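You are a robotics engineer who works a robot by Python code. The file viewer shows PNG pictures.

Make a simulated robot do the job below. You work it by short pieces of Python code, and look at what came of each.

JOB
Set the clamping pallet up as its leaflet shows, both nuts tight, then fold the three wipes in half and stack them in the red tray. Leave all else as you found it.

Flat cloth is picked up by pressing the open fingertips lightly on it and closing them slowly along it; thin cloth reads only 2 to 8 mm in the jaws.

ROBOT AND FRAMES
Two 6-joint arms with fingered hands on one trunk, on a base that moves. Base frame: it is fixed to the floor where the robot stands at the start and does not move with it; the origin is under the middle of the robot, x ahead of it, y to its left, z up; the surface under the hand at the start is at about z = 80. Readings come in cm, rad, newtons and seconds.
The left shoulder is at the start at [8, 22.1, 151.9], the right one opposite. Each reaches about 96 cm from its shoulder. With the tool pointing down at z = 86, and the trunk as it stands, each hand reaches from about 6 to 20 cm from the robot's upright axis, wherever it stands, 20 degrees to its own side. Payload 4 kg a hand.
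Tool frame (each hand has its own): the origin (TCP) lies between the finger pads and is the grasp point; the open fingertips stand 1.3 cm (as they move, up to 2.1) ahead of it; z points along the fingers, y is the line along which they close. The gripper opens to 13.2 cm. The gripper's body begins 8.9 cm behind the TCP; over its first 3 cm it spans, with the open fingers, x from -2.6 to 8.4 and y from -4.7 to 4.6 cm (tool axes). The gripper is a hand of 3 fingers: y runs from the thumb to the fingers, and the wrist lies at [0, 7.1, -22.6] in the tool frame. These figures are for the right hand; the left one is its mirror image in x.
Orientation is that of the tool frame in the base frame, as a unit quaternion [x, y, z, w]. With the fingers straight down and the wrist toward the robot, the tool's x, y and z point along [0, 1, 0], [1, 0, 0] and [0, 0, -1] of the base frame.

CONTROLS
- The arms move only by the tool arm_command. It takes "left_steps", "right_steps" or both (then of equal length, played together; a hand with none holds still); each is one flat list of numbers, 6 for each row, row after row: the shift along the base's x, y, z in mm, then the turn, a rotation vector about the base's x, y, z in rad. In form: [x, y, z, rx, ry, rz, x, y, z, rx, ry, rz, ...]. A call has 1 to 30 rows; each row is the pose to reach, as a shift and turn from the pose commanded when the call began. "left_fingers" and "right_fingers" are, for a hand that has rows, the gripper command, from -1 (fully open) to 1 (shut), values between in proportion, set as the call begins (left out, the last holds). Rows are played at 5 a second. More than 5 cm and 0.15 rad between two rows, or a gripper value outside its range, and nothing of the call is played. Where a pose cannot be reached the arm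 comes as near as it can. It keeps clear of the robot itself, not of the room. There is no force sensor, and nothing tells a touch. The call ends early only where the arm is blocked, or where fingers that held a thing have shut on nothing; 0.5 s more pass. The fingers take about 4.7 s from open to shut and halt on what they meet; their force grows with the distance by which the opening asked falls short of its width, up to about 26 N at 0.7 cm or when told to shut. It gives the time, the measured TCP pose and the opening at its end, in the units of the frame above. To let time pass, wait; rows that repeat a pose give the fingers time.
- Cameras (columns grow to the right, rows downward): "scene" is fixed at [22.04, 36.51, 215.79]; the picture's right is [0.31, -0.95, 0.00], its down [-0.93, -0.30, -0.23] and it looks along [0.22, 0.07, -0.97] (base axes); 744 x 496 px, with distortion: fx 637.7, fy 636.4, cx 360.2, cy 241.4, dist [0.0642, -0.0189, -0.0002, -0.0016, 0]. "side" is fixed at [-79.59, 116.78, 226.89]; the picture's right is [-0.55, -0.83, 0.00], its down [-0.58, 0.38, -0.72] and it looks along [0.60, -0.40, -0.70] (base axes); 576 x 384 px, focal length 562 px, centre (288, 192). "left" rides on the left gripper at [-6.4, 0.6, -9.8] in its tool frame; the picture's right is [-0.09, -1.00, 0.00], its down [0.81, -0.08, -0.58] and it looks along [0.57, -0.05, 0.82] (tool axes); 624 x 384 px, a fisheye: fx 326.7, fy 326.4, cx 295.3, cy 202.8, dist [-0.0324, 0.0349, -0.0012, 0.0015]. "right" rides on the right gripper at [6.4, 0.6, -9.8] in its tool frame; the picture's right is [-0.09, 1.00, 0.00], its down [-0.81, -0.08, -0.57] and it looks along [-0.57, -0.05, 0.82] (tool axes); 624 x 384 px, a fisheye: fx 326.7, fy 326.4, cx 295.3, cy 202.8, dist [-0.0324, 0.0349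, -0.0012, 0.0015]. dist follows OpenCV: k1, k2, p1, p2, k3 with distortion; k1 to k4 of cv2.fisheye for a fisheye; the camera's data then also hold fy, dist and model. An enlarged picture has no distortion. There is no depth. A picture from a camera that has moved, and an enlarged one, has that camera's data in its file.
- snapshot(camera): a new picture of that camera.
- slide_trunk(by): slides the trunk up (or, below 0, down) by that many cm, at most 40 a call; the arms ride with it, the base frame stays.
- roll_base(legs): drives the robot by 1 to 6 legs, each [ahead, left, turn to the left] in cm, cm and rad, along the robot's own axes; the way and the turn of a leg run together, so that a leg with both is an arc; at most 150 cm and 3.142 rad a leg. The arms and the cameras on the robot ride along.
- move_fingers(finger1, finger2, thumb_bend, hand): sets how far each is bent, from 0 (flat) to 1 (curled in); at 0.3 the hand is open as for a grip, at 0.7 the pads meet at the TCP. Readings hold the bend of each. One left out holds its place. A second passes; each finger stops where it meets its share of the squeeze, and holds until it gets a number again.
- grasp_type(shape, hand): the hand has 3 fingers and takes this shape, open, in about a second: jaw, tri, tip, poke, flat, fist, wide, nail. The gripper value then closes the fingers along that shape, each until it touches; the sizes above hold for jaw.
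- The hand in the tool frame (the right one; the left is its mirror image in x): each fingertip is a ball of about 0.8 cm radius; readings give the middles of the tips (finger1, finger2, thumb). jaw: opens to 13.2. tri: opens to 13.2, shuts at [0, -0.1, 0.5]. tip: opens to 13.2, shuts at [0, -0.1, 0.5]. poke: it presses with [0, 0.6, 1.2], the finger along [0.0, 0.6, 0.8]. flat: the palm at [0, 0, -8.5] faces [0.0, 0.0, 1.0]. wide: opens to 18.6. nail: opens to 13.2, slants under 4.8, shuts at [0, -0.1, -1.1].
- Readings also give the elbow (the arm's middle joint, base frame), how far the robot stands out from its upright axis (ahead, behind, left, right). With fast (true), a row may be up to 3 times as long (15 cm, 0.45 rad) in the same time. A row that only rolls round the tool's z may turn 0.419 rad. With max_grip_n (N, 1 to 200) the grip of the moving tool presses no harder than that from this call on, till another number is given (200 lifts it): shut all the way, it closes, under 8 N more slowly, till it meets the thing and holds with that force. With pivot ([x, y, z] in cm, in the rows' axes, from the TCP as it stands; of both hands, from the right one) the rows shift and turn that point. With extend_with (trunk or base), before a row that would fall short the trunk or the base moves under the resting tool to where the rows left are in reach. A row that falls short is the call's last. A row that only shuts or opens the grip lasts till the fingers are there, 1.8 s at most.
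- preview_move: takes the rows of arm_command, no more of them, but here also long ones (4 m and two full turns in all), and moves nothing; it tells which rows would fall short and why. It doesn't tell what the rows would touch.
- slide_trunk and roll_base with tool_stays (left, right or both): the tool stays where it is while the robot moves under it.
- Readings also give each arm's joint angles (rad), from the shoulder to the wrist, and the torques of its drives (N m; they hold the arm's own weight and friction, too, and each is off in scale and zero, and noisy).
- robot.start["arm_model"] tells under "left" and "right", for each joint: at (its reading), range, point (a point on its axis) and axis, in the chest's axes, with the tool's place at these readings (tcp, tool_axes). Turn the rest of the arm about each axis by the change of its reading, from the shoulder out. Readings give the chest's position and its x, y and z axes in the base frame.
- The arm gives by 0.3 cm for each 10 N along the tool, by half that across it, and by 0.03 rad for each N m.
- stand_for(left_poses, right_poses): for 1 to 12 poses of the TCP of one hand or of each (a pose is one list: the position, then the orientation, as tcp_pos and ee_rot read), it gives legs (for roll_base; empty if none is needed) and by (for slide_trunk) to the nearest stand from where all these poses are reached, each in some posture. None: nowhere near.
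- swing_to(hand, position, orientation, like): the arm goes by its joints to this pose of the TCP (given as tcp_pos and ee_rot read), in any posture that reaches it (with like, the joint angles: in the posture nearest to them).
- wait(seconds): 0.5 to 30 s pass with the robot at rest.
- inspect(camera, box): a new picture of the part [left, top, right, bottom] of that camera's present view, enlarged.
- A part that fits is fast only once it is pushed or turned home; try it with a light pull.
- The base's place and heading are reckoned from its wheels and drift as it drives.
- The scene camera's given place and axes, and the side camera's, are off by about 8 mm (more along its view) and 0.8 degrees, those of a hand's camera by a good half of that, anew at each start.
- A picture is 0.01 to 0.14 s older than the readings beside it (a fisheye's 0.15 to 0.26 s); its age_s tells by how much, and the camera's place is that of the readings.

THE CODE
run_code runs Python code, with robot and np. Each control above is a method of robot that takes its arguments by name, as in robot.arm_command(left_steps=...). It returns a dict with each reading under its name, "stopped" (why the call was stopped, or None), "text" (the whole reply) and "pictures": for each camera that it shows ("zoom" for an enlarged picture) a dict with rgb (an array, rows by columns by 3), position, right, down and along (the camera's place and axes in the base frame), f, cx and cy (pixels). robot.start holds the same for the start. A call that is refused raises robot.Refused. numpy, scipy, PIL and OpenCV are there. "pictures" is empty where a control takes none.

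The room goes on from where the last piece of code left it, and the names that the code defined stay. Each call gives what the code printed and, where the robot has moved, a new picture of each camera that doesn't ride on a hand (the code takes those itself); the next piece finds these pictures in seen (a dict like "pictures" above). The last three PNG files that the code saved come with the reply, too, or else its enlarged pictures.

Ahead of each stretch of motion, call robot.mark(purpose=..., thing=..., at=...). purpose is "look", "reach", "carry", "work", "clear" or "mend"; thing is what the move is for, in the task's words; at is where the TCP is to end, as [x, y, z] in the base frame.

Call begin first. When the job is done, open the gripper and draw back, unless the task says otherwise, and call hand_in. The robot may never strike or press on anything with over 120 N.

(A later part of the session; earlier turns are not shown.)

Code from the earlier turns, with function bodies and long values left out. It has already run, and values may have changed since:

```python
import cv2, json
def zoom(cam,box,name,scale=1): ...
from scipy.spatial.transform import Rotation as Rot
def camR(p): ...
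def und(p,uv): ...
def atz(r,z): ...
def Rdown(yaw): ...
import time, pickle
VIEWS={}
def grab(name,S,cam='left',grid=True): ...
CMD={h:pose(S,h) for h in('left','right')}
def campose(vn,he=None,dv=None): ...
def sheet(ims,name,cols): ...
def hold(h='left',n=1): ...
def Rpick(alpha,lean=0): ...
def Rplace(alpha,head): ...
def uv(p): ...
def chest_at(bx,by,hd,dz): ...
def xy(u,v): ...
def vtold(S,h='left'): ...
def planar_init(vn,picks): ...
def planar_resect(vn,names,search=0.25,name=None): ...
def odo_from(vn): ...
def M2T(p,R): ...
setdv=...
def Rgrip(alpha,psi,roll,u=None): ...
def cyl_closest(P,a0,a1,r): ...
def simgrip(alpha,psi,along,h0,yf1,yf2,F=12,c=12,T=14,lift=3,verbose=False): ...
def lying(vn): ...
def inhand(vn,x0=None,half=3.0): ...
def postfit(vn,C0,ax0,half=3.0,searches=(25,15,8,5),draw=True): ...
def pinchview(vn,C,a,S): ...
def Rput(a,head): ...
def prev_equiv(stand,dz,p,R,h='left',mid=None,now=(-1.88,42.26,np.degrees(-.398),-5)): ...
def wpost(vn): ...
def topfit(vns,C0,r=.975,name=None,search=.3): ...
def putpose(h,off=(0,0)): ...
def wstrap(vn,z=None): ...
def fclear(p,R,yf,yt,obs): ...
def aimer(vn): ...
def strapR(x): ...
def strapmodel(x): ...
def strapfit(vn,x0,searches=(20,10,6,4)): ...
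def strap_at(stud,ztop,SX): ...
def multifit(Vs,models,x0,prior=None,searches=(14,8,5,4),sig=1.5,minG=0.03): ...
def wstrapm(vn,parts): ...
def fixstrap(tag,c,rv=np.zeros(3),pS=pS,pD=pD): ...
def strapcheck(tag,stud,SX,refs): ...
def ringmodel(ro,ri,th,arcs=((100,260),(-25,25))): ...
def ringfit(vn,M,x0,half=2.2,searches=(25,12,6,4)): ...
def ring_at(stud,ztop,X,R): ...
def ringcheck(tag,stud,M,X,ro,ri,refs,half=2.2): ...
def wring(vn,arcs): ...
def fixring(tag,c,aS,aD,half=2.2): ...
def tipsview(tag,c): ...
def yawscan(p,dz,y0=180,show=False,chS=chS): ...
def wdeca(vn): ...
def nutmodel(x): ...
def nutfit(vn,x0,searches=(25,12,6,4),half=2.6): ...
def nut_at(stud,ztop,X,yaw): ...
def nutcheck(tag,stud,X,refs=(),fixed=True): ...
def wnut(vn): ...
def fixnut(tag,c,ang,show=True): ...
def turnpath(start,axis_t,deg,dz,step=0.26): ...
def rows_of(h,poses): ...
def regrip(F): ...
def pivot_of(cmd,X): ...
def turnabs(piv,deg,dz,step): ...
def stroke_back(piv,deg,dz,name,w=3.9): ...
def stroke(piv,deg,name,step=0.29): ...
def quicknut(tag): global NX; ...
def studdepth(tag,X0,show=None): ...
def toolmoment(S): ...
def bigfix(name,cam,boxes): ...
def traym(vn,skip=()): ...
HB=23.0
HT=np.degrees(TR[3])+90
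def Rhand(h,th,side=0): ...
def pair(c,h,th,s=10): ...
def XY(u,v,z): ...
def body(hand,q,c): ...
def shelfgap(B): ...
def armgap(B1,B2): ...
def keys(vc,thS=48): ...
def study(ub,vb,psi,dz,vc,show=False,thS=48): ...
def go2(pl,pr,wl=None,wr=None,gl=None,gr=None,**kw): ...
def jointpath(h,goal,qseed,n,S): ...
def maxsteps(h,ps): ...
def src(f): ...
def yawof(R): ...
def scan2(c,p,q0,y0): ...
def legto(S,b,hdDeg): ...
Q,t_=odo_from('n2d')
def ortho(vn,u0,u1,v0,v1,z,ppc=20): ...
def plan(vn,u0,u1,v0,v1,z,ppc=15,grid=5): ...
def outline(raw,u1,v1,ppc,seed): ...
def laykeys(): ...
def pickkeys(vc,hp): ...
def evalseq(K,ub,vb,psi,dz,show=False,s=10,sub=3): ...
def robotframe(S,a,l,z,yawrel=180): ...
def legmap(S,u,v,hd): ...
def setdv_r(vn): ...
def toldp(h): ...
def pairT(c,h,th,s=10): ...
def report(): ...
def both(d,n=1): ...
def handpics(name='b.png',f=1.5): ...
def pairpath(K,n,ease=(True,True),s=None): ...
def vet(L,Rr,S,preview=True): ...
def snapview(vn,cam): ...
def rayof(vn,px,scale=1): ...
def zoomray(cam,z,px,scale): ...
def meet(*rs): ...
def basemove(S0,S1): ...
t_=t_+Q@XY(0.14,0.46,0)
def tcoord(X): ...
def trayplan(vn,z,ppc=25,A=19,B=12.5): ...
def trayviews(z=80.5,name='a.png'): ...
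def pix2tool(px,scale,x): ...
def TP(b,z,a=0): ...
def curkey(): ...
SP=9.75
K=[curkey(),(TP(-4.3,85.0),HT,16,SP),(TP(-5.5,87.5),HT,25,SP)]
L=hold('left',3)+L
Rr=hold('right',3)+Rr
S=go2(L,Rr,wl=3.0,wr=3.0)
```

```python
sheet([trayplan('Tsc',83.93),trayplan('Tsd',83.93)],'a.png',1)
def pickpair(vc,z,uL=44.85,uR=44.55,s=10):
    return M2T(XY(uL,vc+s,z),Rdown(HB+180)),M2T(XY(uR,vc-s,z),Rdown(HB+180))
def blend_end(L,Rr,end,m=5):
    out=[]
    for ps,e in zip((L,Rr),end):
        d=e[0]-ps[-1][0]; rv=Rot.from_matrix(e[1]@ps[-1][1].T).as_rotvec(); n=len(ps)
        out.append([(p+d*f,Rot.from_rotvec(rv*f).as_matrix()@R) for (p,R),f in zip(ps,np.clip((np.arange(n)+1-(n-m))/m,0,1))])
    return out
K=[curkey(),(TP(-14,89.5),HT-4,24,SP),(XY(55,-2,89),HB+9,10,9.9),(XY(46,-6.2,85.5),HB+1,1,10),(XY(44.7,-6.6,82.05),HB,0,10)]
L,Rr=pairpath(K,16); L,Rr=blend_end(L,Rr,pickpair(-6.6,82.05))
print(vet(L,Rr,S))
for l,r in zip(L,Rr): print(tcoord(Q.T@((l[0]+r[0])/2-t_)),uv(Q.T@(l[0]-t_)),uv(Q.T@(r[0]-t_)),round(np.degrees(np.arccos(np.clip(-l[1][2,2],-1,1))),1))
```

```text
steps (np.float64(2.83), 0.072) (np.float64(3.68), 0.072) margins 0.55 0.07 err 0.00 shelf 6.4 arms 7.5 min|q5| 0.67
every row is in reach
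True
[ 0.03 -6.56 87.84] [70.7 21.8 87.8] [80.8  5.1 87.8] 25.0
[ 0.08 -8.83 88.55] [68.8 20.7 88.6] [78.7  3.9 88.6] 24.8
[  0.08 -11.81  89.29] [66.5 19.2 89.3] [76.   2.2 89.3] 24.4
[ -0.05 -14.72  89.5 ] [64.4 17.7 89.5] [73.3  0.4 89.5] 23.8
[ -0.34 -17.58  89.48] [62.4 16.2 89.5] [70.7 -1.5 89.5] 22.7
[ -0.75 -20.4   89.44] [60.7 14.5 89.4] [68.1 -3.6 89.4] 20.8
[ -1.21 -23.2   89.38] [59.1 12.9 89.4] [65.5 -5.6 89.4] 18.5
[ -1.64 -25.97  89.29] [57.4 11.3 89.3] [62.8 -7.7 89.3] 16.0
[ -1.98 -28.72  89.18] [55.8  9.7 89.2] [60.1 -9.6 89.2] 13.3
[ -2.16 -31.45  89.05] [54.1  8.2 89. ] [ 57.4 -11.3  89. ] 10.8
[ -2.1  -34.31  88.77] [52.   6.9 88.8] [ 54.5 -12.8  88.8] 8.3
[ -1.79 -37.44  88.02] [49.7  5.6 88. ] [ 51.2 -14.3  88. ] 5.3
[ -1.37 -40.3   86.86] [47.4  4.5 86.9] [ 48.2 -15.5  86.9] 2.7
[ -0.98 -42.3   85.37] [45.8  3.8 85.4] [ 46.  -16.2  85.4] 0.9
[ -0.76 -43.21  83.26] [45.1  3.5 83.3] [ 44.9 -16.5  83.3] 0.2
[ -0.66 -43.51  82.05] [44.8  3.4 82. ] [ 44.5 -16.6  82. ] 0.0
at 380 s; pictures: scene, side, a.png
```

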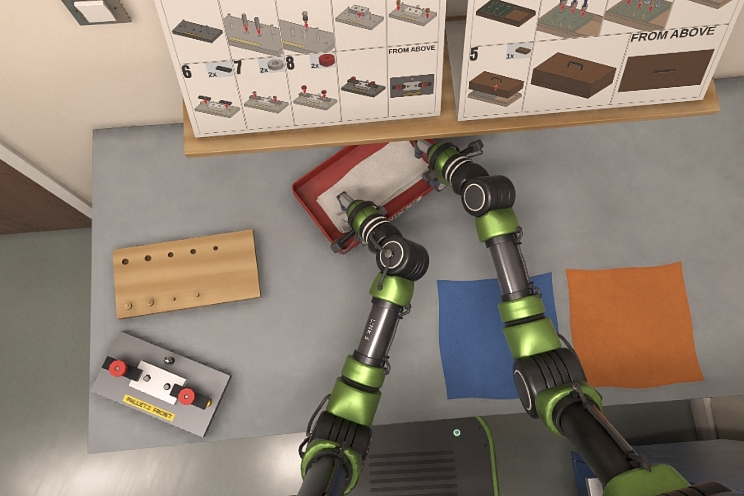

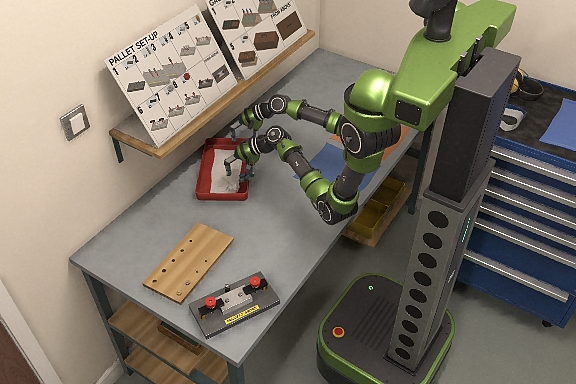

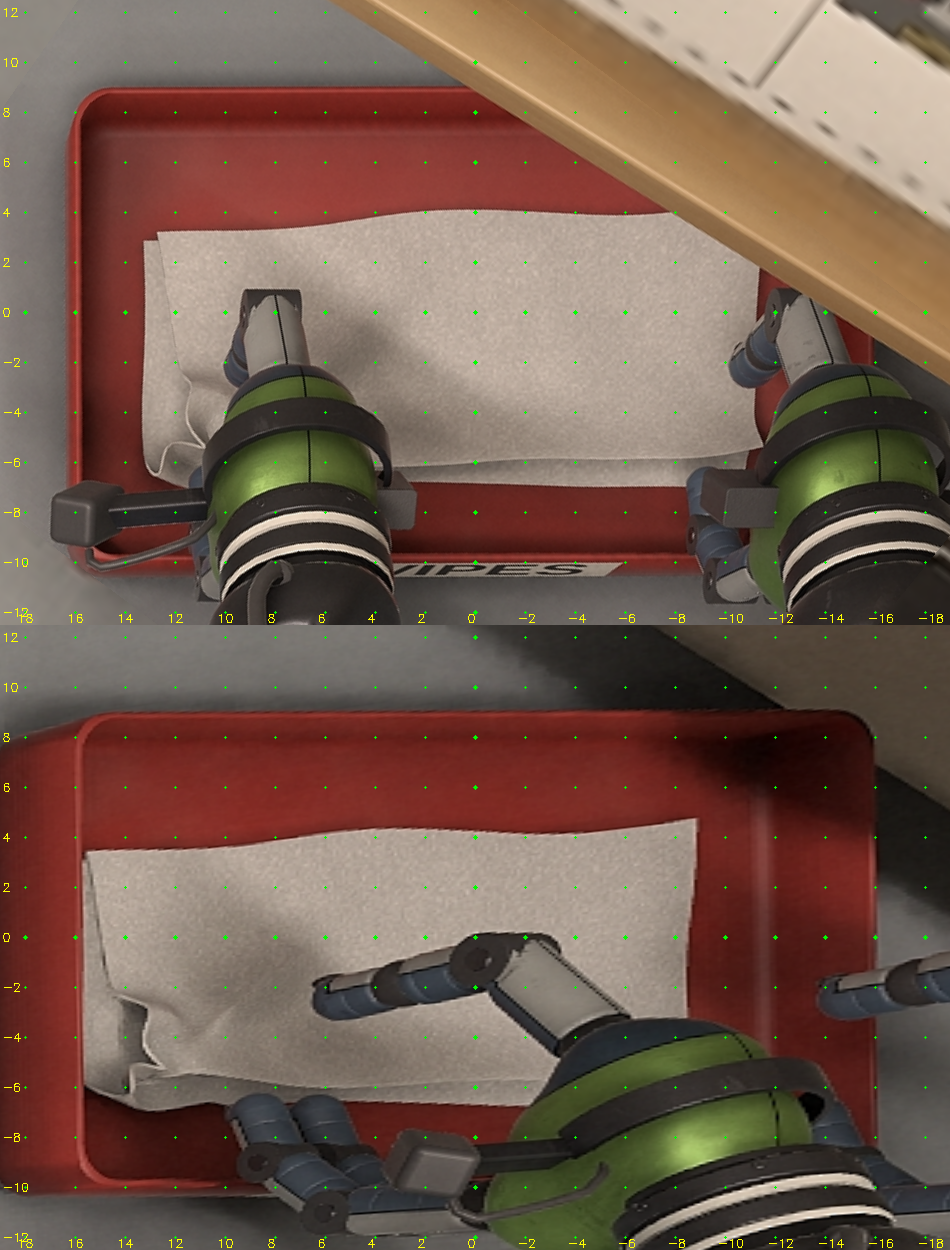

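```python
robot.mark(purpose='reach',thing='blue wipe, at its midline',at=[float(x) for x in L[-1][0]])
S=go2(L,Rr,wl=3.5,wr=3.5); report()
grab('bB',S); setdv('bB'); grab('bBr',S,cam='right'); setdv_r('bBr')
sheet([plan(vn,28,62,-28,14,80.15,20)[1] for vn in ('bB','bBr')],'a.png',2); trayviews(80.6,'c.png')
```

```text
t 384.0 left stop None pos [39.38 22.16 81.96] dp [-0.051  0.071 -0.08 ] dR [-0.004 -0.002 -0.004] w 3.46 chestz 138.0
   q [-0.911, -0.059, 0.0, 1.864, -0.555, -1.374, -2.21] tq [1.34, 11.57, -1.38, 8.26, -0.31, 0.18, -0.01] tips [[-1.2, 2.61, 0.49], [1.15, 2.54, 0.52], [0.01, -2.7, 0.4]]
t 384.0 right stop None pos [47.21  3.64 82.01] dp [-0.048 -0.042 -0.03 ] dR [-0.004 -0.002 -0.004] w 3.53 chestz 138.0
   q [0.187, -0.415, 0.0, 2.169, 0.155, -1.07, 2.896] tq [0.76, 1.84, -0.35, 6.92, 0.15, 0.55, -0.07] tips [[1.23, 2.51, 0.5], [-1.24, 2.53, 0.46], [0.05, -2.56, 0.46]]
   left map [44.7  3.4 81.9] z 81.94 cam-dp [-0.131 -0.017 -0.101] tq [1.34, 11.57, -1.38, 8.26, -0.31, 0.18, -0.01] w 3.46 [[-1.2, 2.61, 0.49], [1.15, 2.54, 0.52], [0.01, -2.7, 0.4]]
   right map [ 44.5 -16.6  82. ] z 81.95 cam-dp [-0.026 -0.038 -0.088] tq [0.76, 1.84, -0.35, 6.92, 0.15, 0.55, -0.07] w 3.53 [[1.23, 2.51, 0.5], [-1.24, 2.53, 0.46], [0.05, -2.56, 0.46]]
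grab bB 11.8 s
grab bBr 11.8 s
at 384 s; pictures: scene, side, a.png, c.png
```

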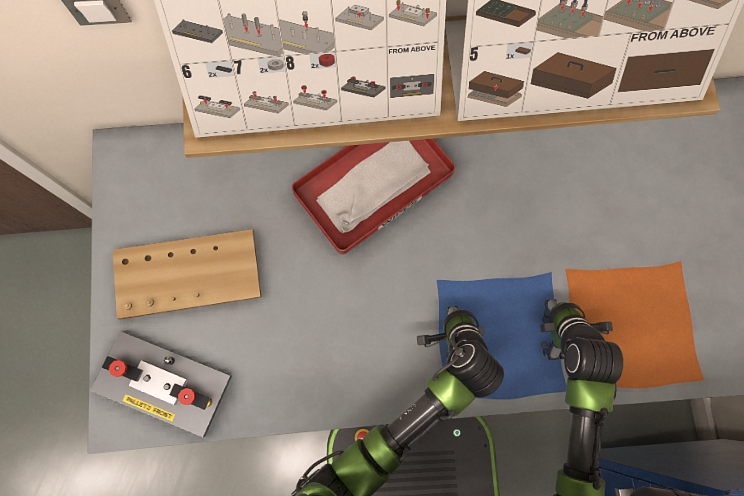

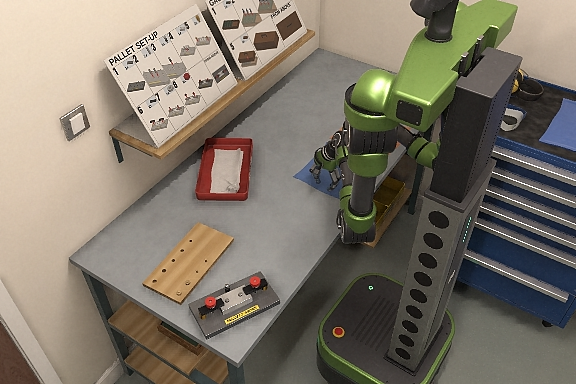

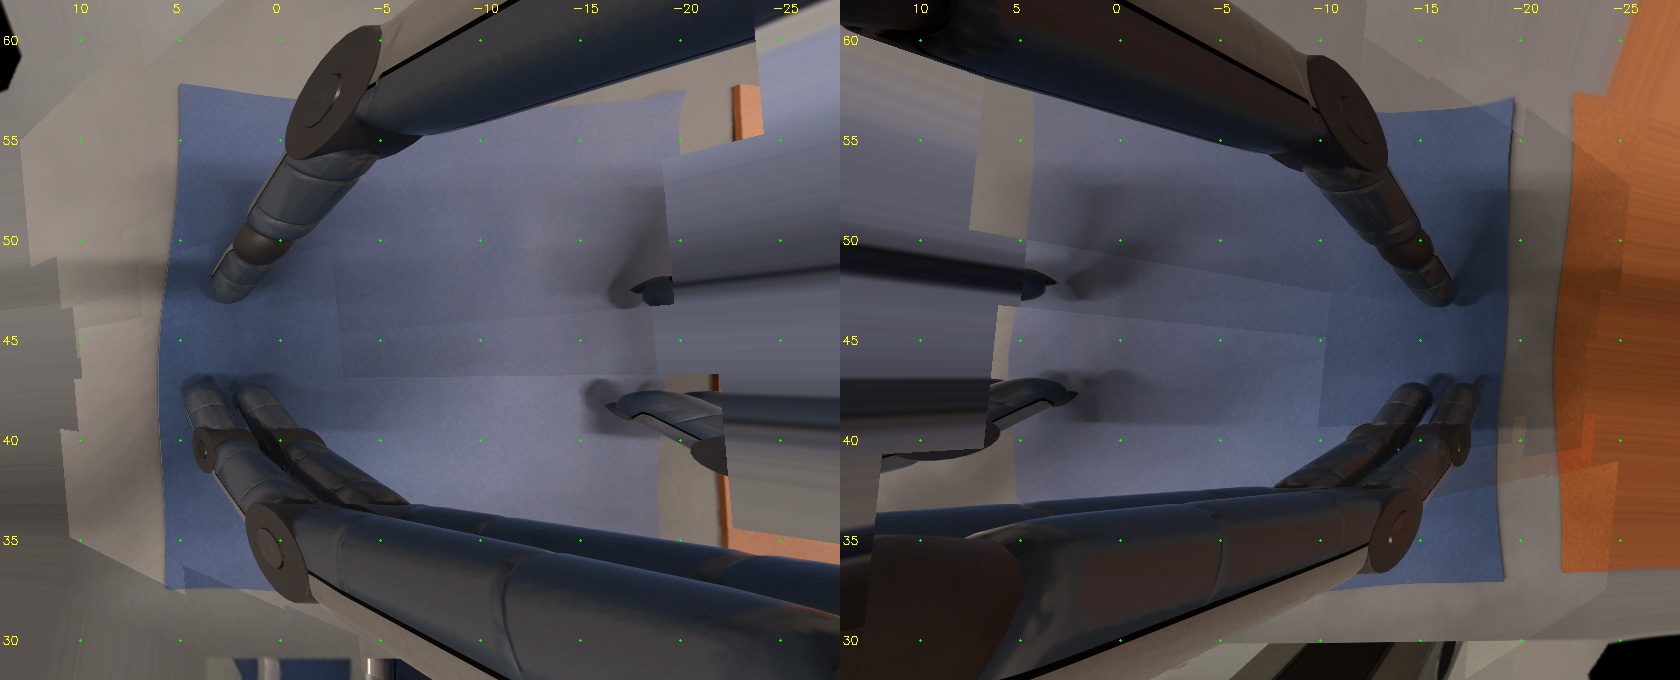

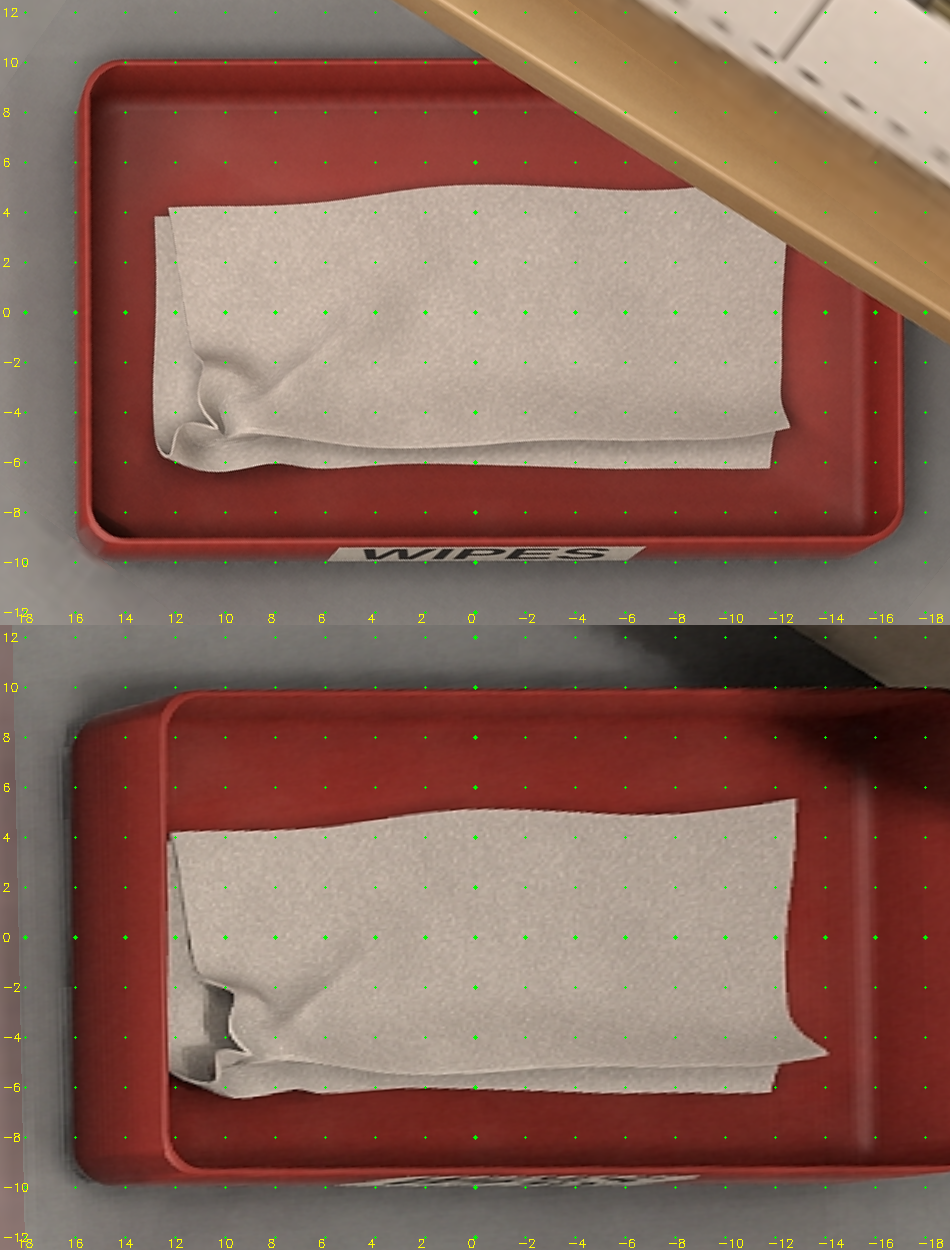

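```python
S=go2(*both([0,0,-0.66],2)); report()
robot.mark(purpose='work',thing='blue wipe: pinch up its midline',at=[float(x) for x in CMD['left'][0]])
S=go2(hold('left',1),hold('right',1),gl=1.0,gr=1.0); report()
zoom('left',[200,95,440,255],'a.png',1.5); zoom('right',[190,90,430,250],'b.png',1.5); zoom('scene',[410,260,610,410],'c.png',1.5)
```

```text
t 385.6 left stop None pos [39.37 22.11 81.52] dp [-0.061  0.021  0.14 ] dR [-0.005 -0.004 -0.004] w 3.5 chestz 138.0
   q [-0.911, -0.061, 0.0, 1.85, -0.557, -1.361, -2.199] tq [1.03, 9.22, -1.45, 5.79, -0.2, 0.01, -0.02] tips [[-1.22, 2.54, 0.47], [1.15, 2.54, 0.52], [0.01, -2.7, 0.4]]
t 385.6 right stop None pos [47.21  3.69 81.45] dp [-0.048  0.008  0.07 ] dR [-0.006 -0.001 -0.001] w 3.6 chestz 138.0
   q [0.182, -0.415, 0.0, 2.15, 0.152, -1.054, 2.897] tq [-1.27, 1.28, 0.29, 5.42, 0.43, 0.45, 0.24] tips [[1.17, 2.6, 0.45], [-1.24, 2.53, 0.46], [0.05, -2.56, 0.46]]
   left map [44.7  3.4 81.5] z 81.51 cam-dp [-0.153 -0.061  0.127] tq [1.03, 9.22, -1.45, 5.79, -0.2, 0.01, -0.02] w 3.5 [[-1.22, 2.54, 0.47], [1.15, 2.54, 0.52], [0.01, -2.7, 0.4]]
   right map [ 44.5 -16.6  81.4] z 81.38 cam-dp [-0.043  0.01   0.004] tq [-1.27, 1.28, 0.29, 5.42, 0.43, 0.45, 0.24] w 3.6 [[1.17, 2.6, 0.45], [-1.24, 2.53, 0.46], [0.05, -2.56, 0.46]]
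t 388.5 left stop None pos [39.35 22.1  81.55] dp [-0.081  0.011  0.17 ] dR [-0.009 -0.006 -0.004] w 0.0 chestz 138.0
   q [-0.911, -0.061, 0.0, 1.854, -0.557, -1.36, -2.199] tq [2.52, 9.6, -1.36, 5.28, -0.36, 0.02, -0.15] tips [[-1.18, 0.42, 0.44], [1.22, 0.39, 0.56], [-0.02, -1.09, 0.43]]
t 388.5 right stop None pos [47.21  3.84 81.47] dp [-0.048  0.158  0.09 ] dR [-0.002 -0.003 -0.001] w 0.0 chestz 138.0
   q [0.18, -0.415, 0.0, 2.152, 0.155, -1.052, 2.899] tq [1.44, 0.79, 0.26, 5.85, -0.34, 0.6, -0.27] tips [[1.27, 0.53, 0.53], [-1.13, 0.65, 0.45], [0.09, -0.8, 0.39]]
   left map [44.7  3.4 81.5] z 81.54 cam-dp [-0.172 -0.077  0.155] tq [2.52, 9.6, -1.36, 5.28, -0.36, 0.02, -0.15] w 0.0 [[-1.18, 0.42, 0.44], [1.22, 0.39, 0.56], [-0.02, -1.09, 0.43]]
   right map [ 44.6 -16.4  81.4] z 81.41 cam-dp [-0.032  0.153  0.03 ] tq [1.44, 0.79, 0.26, 5.85, -0.34, 0.6, -0.27] w 0.0 [[1.27, 0.53, 0.53], [-1.13, 0.65, 0.45], [0.09, -0.8, 0.39]]
at 389 s; pictures: scene, side, a.png, b.png, c.png
```

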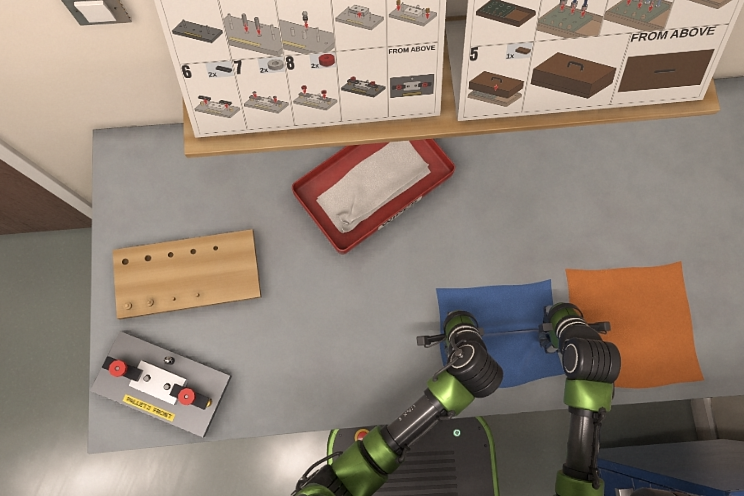

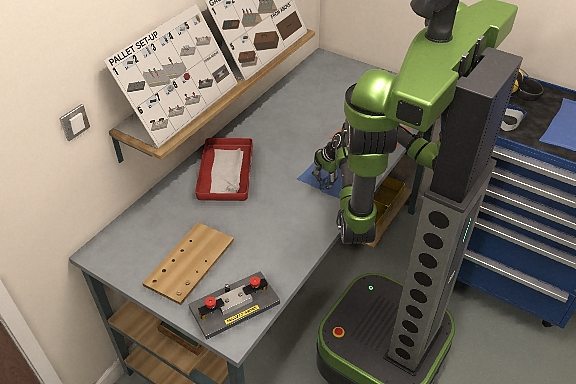

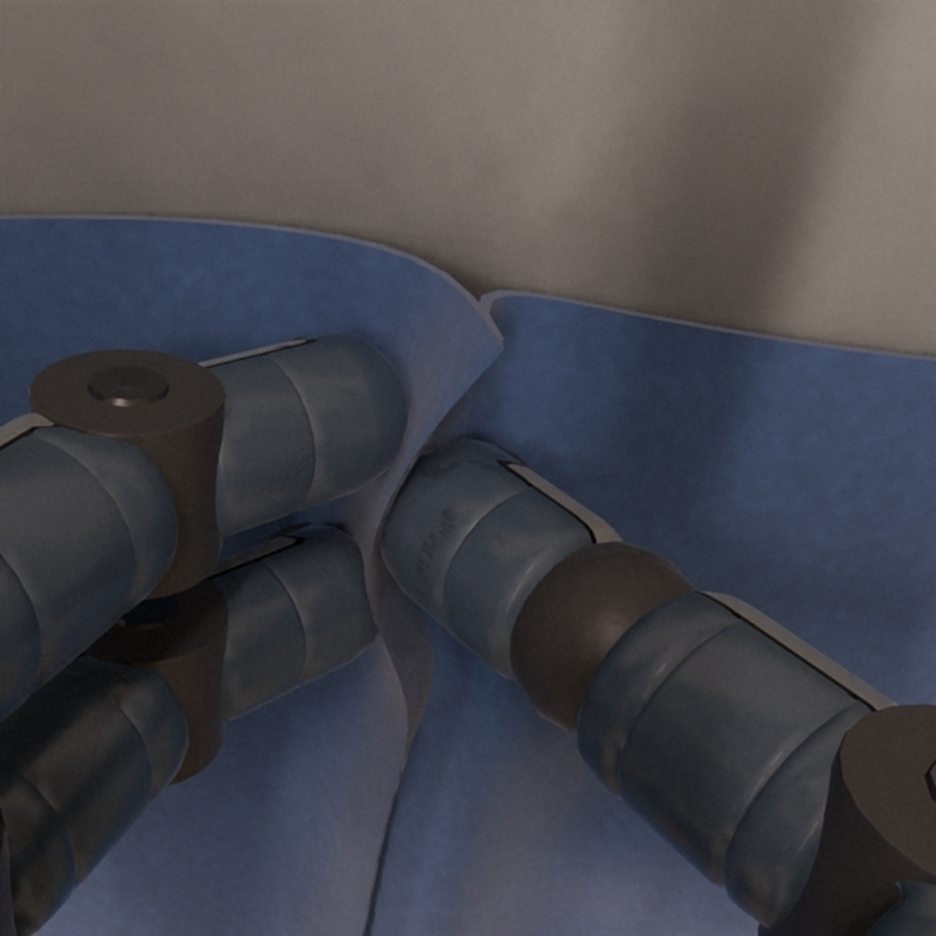

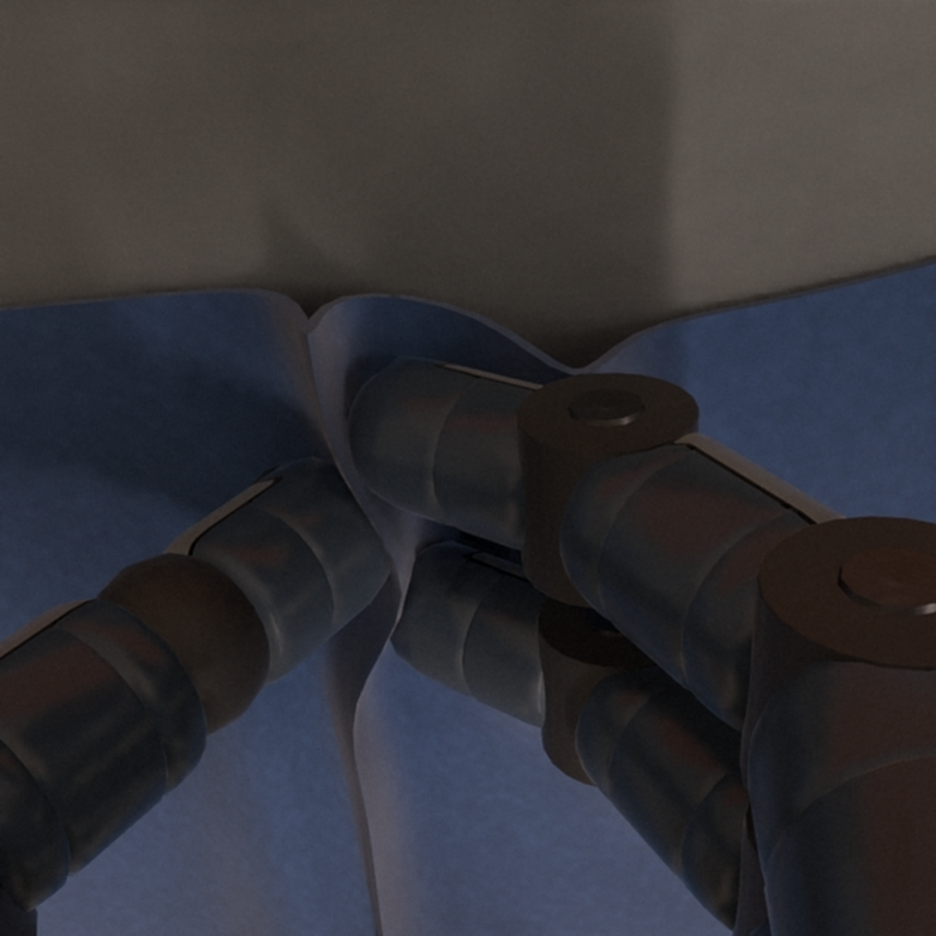

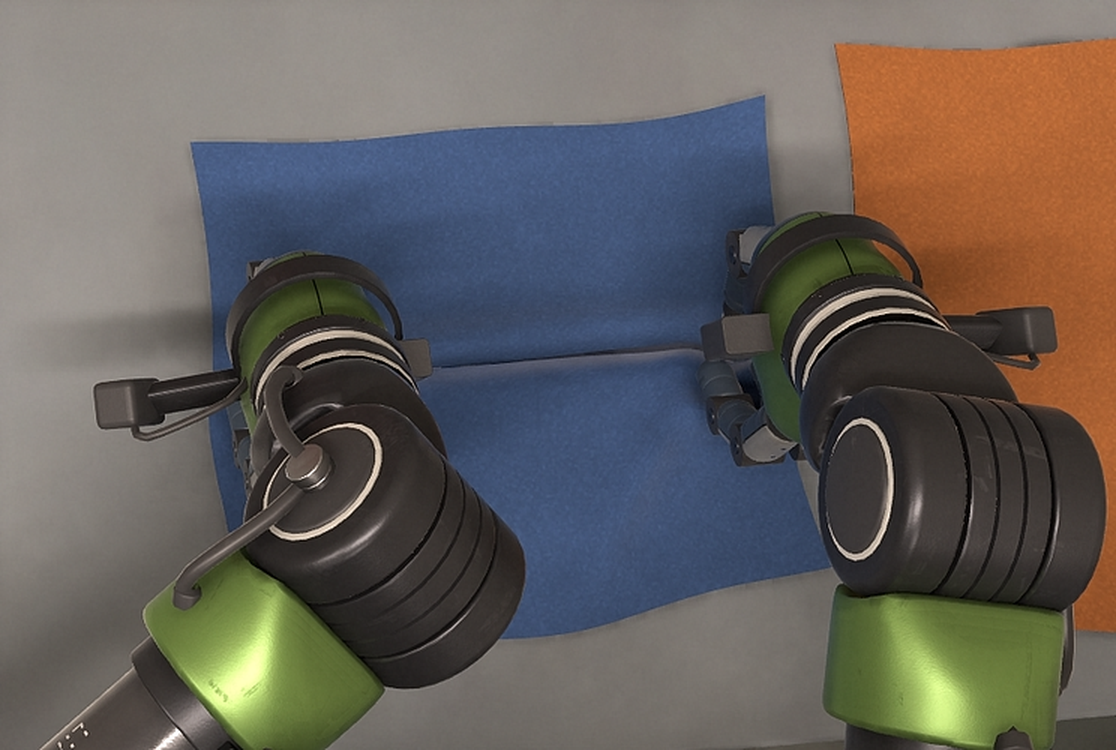

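```python
SP=9.82
def blend_start(L,Rr,k0,m=4):
    out=[]
    for ps,e,h in zip((L,Rr),pairT(*k0),('left','right')):
        d=CMD[h][0]-e[0]; rv=Rot.from_matrix(CMD[h][1]@e[1].T).as_rotvec(); n=len(ps)
        out.append([(p+d*f,Rot.from_rotvec(rv*f).as_matrix()@R) for (p,R),f in zip(ps,np.clip(1-(np.arange(n)+1)/m,0,1))])
    return out
k0=curkey(); k0=(k0[0],HB,0,k0[3])
K=[k0,(XY(44.7,-6.6,86),HB,0,9.87),(XY(45.3,-6.6,92.5),HB+1,4,SP),(XY(50,-5,96.5),HB+7,16,SP),(XY(58,-0.5,97.3),HB+15,28,SP),(TP(-13.5,97.4),HT-3,41,SP),(TP(-6,96.7),HT,48,SP),(TP(4.6,94.6),HT,53,SP)]
L,Rr=pairpath(K,29); L,Rr=blend_start(L,Rr,k0,6)
ok=vet(L,Rr,S)
for l,r in list(zip(L,Rr))[::2]: print(tcoord(Q.T@((l[0]+r[0])/2-t_)),uv(Q.T@(l[0]-t_)),uv(Q.T@(r[0]-t_)),round(np.degrees(np.arccos(np.clip(-l[1][2,2],-1,1))),1),round(np.linalg.norm(l[0]-r[0]),2))
```

```text
steps (np.float64(2.56), 0.089) (np.float64(2.7), 0.089) margins 0.40 0.07 err 0.00 shelf 4.0 arms 7.3 min|q5| 0.38
every row is in reach
[ -0.66 -43.51  82.25] [44.8  3.4 82.3] [ 44.6 -16.6  82.3] 0.0 19.94
[ -0.66 -43.51  86.51] [44.8  3.3 86.5] [ 44.6 -16.5  86.5] 0.0 19.73
[ -0.88 -43.16  91.46] [45.   3.2 91.5] [ 45.2 -16.4  91.5] 2.9 19.64
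[ -1.47 -41.25  94.92] [46.5  3.7 94.9] [ 47.6 -15.9  94.9] 9.3 19.64
[ -2.19 -37.4   96.63] [49.4  5.  96.6] [ 52.  -14.4  96.6] 17.3 19.64
[ -2.52 -33.21  97.11] [52.5  6.9 97.1] [ 56.4 -12.4  97.1] 23.2 19.64
[ -2.47 -28.86  97.3 ] [55.5  9.1 97.3] [60.7 -9.9 97.3] 28.1 19.64
[ -1.95 -24.74  97.35] [58.1 11.5 97.3] [64.5 -7.1 97.3] 32.0 19.64
[ -1.13 -20.61  97.38] [60.5 14.1 97.4] [68.3 -4.  97.4] 35.3 19.64
[ -0.35 -16.42  97.4 ] [63.1 16.7 97.4] [72.  -0.8 97.4] 38.5 19.64
[  0.07 -12.1   97.36] [66.2 19.1 97.4] [75.9  2.  97.4] 42.3 19.64
[ 0.02 -7.55 96.9 ] [69.8 21.3 96.9] [80.1  4.6 96.9] 46.8 19.64
[ 0.   -2.87 96.23] [73.7 23.7 96.2] [84.1  7.  96.2] 49.9 19.64
[-0.    1.91 95.25] [77.8 26.2 95.3] [88.1  9.5 95.3] 52.2 19.64
[-0.   4.6 94.6] [80.1 27.6 94.6] [90.4 11.  94.6] 53.0 19.64
at 389 s; pictures: scene, side
```

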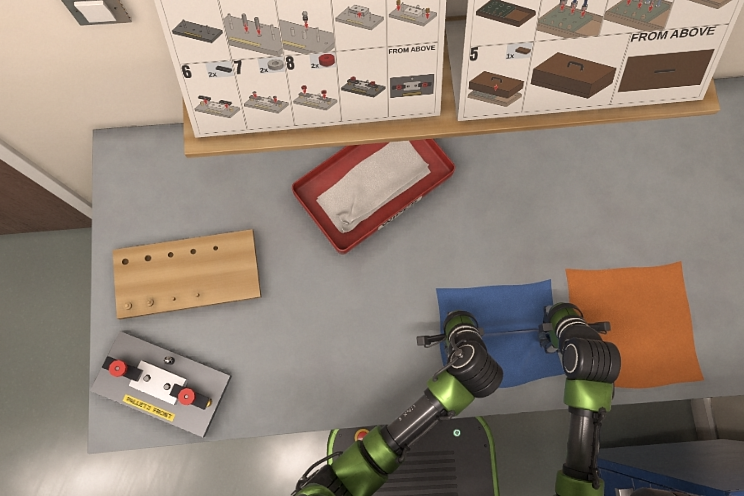

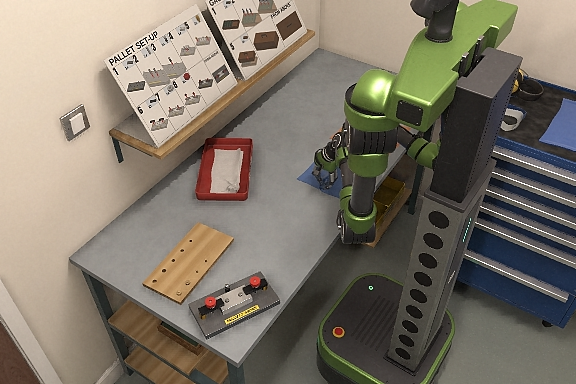

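```python
K1=[k0,(XY(44.7,-6.6,86),HB,0,9.87),(XY(45.3,-6.6,92),HB+1,4,SP),(XY(47.3,-6.0,95.5),HB+3.5,10,SP)]
L,Rr=pairpath(K1,10); L,Rr=blend_start(L,Rr,k0,6)
assert vet(L,Rr,S)
robot.mark(purpose='work',thing='blue wipe: lift its midline so the halves hang together',at=[float(x) for x in L[-1][0]])
S=go2(L,Rr); report()
time.sleep(1.5); snapview('hl','left'); snapview('hr','right')
sheet([cv2.resize(VIEWS[v]['full']['rgb'],None,fx=1.5,fy=1.5,interpolation=cv2.INTER_CUBIC) for v in ('hl','hr')],'b.png',1)
zs=zoom('scene',[410,250,610,400],'a.png',1.5); zd=zoom('side',[280,110,370,200],'c.png',1.5)
```

```text
steps (np.float64(1.87), 0.043) (np.float64(1.88), 0.043) margins 0.40 0.07 err 0.00 shelf 27.3 arms 8.0 min|q5| 1.08
every row is in reach
t 391.1 left stop None pos [40.93 23.26 95.43] dp [-0.03   0.054 -0.06 ] dR [-0.002  0.002 -0.005] w 0.0 chestz 138.0
   q [-0.96, 0.017, 0.0, 2.145, -0.726, -1.616, -2.337] tq [1.55, 12.61, -1.3, 7.02, -0.72, -0.05, -0.24] tips [[-1.18, 0.42, 0.44], [1.22, 0.39, 0.56], [-0.02, -1.09, 0.43]]
t 391.1 right stop None pos [49.92  5.92 95.37] dp [-0.077  0.151 -0.12 ] dR [-0.006  0.004 -0.001] w 0.0 chestz 138.0
   q [0.175, -0.332, 0.0, 2.47, 0.209, -1.295, 2.904] tq [1.46, 3.25, 0.18, 7.45, -0.72, 0.74, -0.32] tips [[1.2, 0.34, 0.56], [-1.21, 0.35, 0.48], [-0.03, -0.59, 0.26]]
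   left map [46.6  3.8 95.4] z 95.43 cam-dp [-0.105 -0.039 -0.063] tq [1.55, 12.61, -1.3, 7.02, -0.72, -0.05, -0.24] w 0.0 [[-1.18, 0.42, 0.44], [1.22, 0.39, 0.56], [-0.02, -1.09, 0.43]]
   right map [ 47.9 -15.6  95.3] z 95.33 cam-dp [-0.058  0.166 -0.16 ] tq [1.46, 3.25, 0.18, 7.45, -0.72, 0.74, -0.32] w 0.0 [[1.2, 0.34, 0.56], [-1.21, 0.35, 0.48], [-0.03, -0.59, 0.26]]
at 392 s; pictures: scene, side, b.png, a.png, c.png
```

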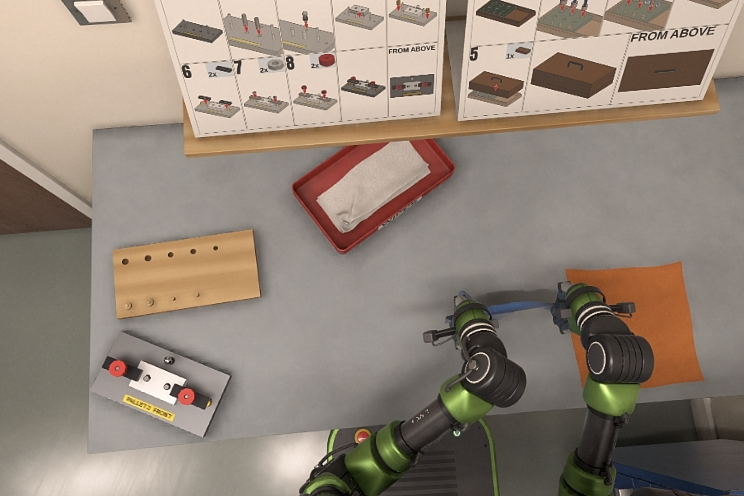

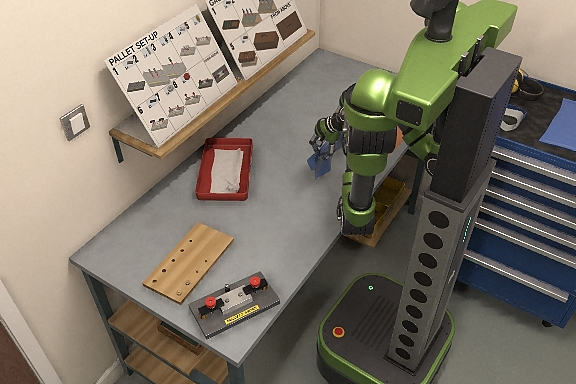

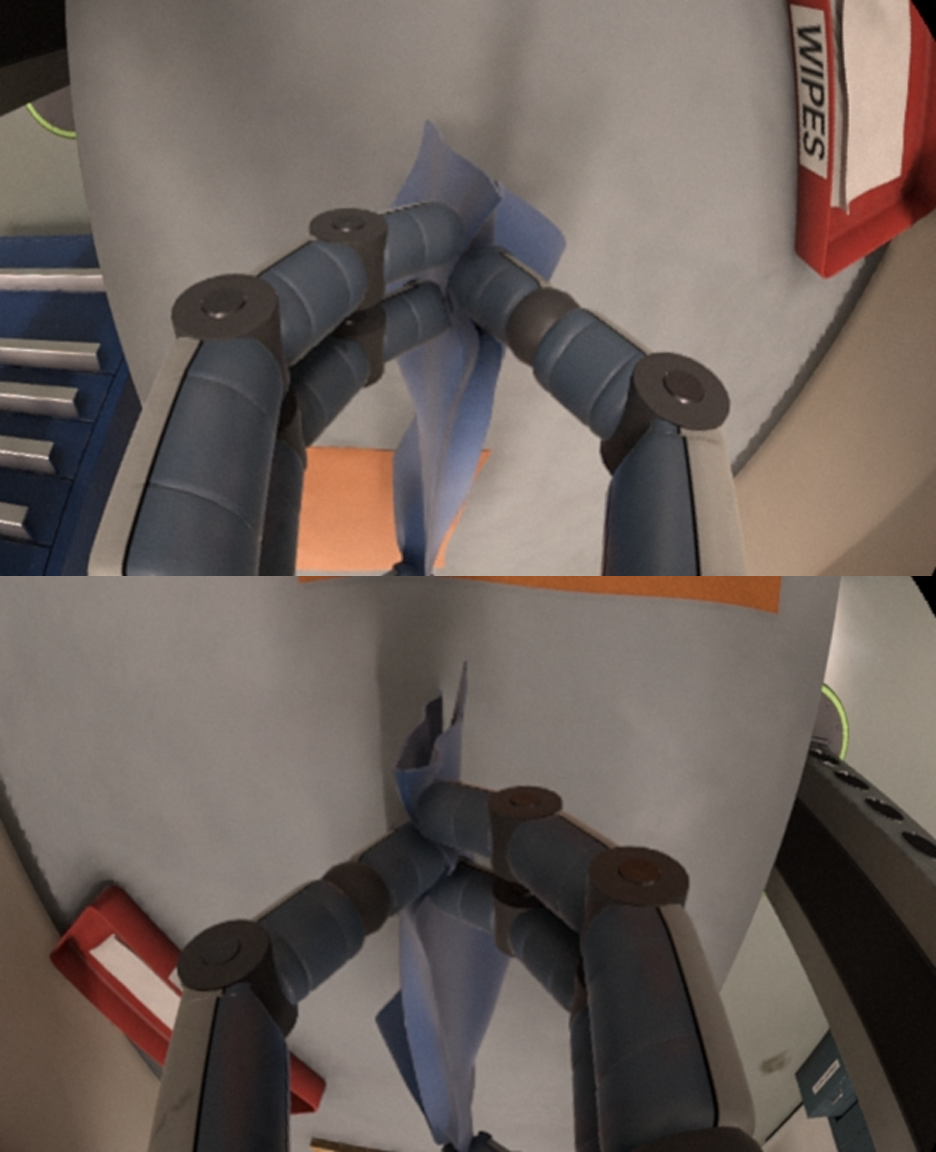

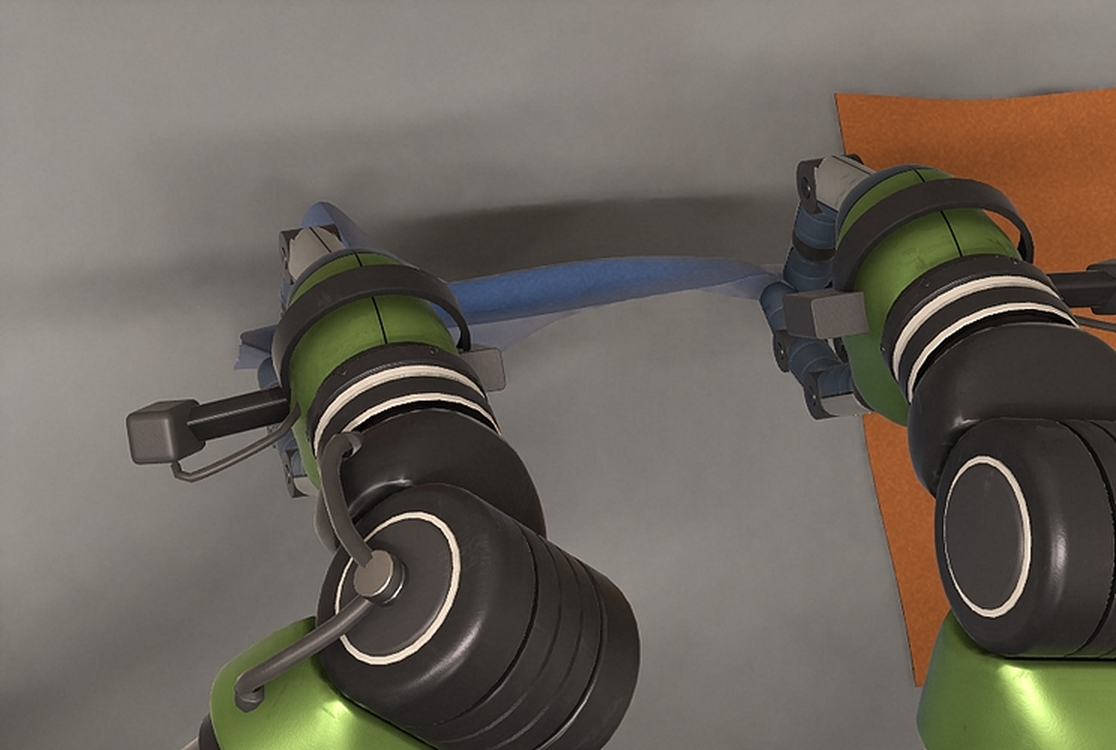

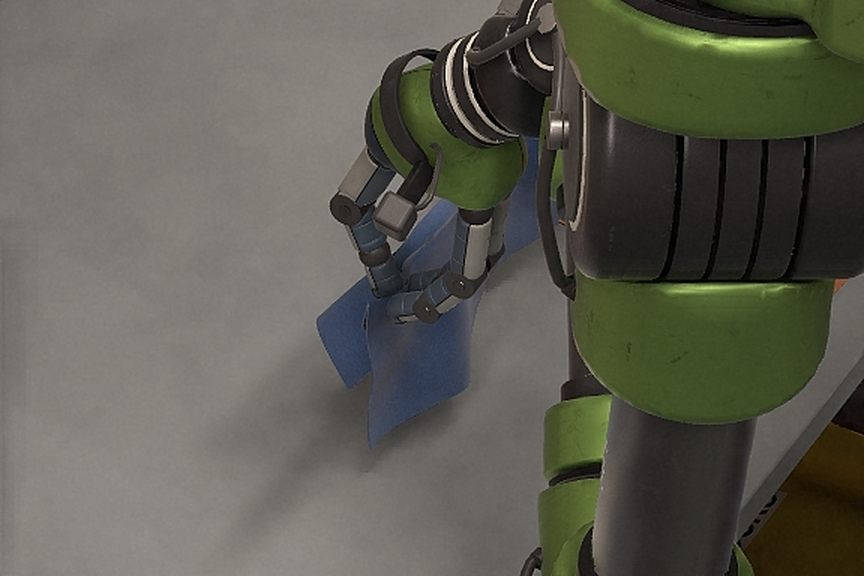

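```python
zoom('left',[210,60,430,280],'a.png',1.5); zoom('right',[190,40,410,260],'b.png',1.5); zd=zoom('side',[300,140,345,185],'c.png',1.5)
```

```text
at 392 s; pictures: a.png, b.png, c.png
```

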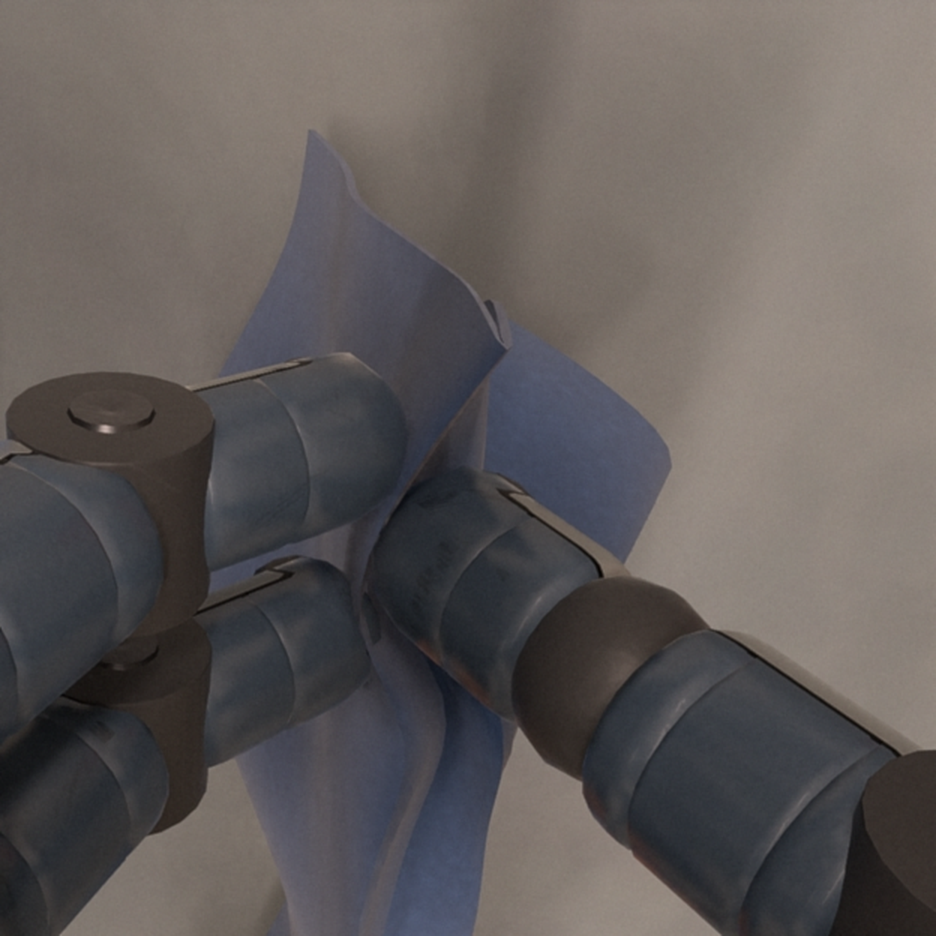

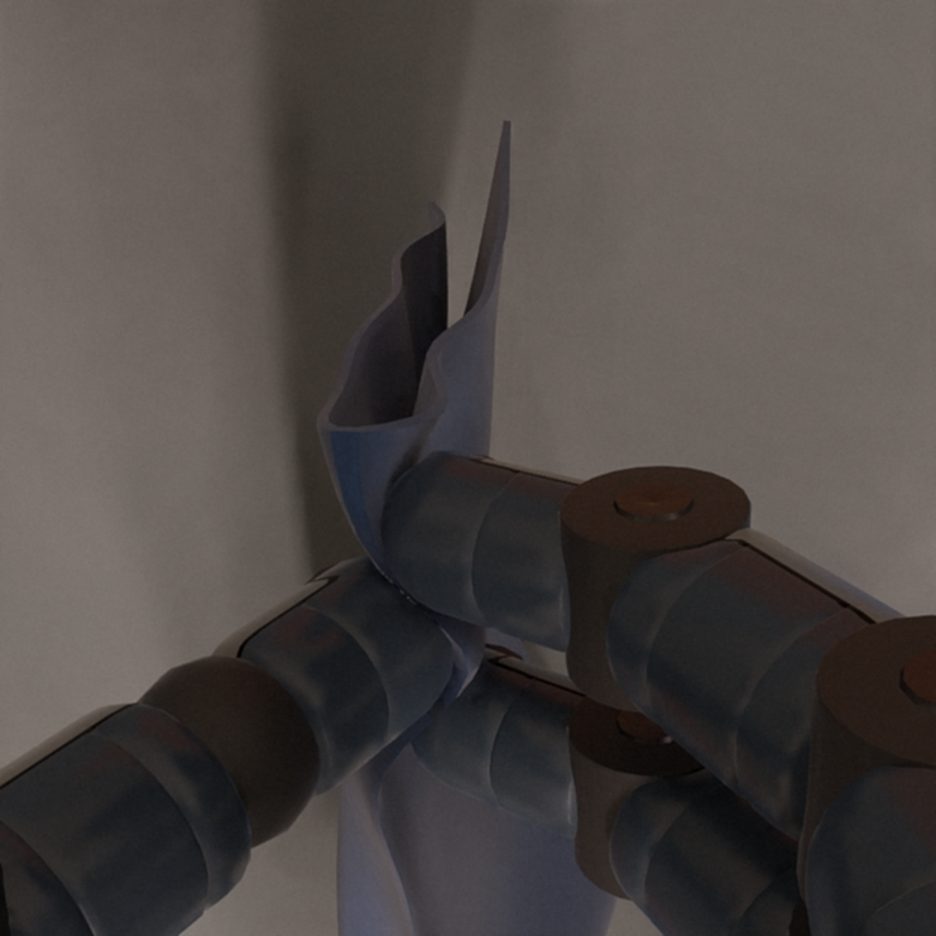

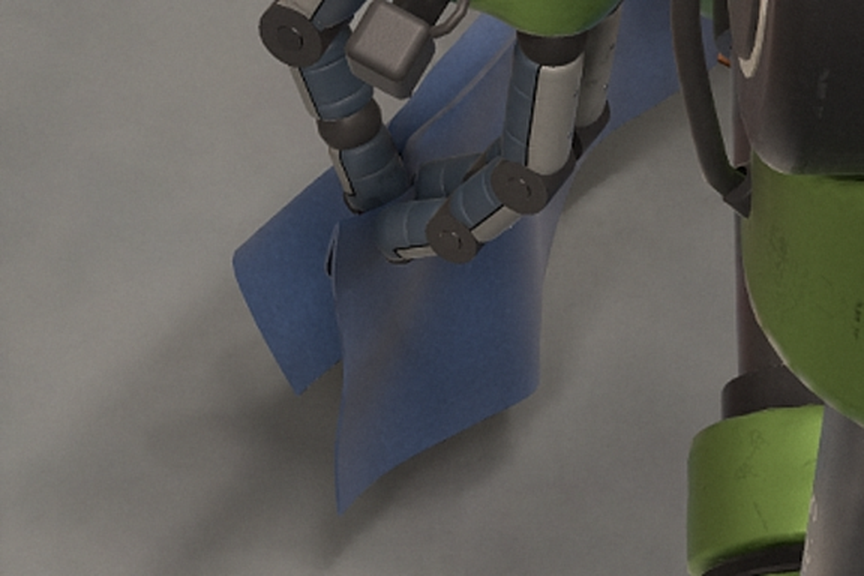

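```python
zl=robot.inspect(camera='left',box=[210,60,430,280])['pictures']['zoom']
def hzray(vn,z,px,scale):
    d=und(z,(np.array(px,float)+.5)/scale)[0]; Rf=camR(VIEWS[vn]['full']); d=Rf.T@camR(z)@d; p,R=campose(vn); d=R@d; return p,d/np.linalg.norm(d)
for nme,a,b in (('near-left',(311,130),(338,515)),('flare',(670,460),(233,262))):
    X,e=meet(hzray('hl',zl,a,1.5),zoomray('side',zd,b,1.5)); print(nme,uv(X),e)
print('far-left',[uv(atz(zoomray('side',zd,(300,395),1.5),zz)) for zz in (82,83,84)])
SP=9.55
K=[curkey(),(XY(51,-4.5,96.9),HB+8,18,9.6),(XY(58,-0.5,97.5),HB+15,28,SP),(TP(-13.5,97.6),HT-3,41,SP),(TP(-6,96.9),HT,48,SP),(TP(4.0,94.9),HT,52,SP)]
L,Rr=pairpath(K,21)
assert vet(L,Rr,S)
```

```text
near-left [47.9  4.9 83.2] [0.05, 0.05]
flare [54.1  1.1 87.3] [0.04, 0.04]
far-left [array([52.3, -0.1, 82. ]), array([51.7,  0.9, 83. ]), array([51.2,  1.8, 84. ])]
steps (np.float64(2.66), 0.076) (np.float64(2.67), 0.076) margins 0.41 0.11 err 0.00 shelf 3.8 arms 6.9 min|q5| 0.37
every row is in reach
at 392 s; pictures: scene, side, 1560_zoom.png
```

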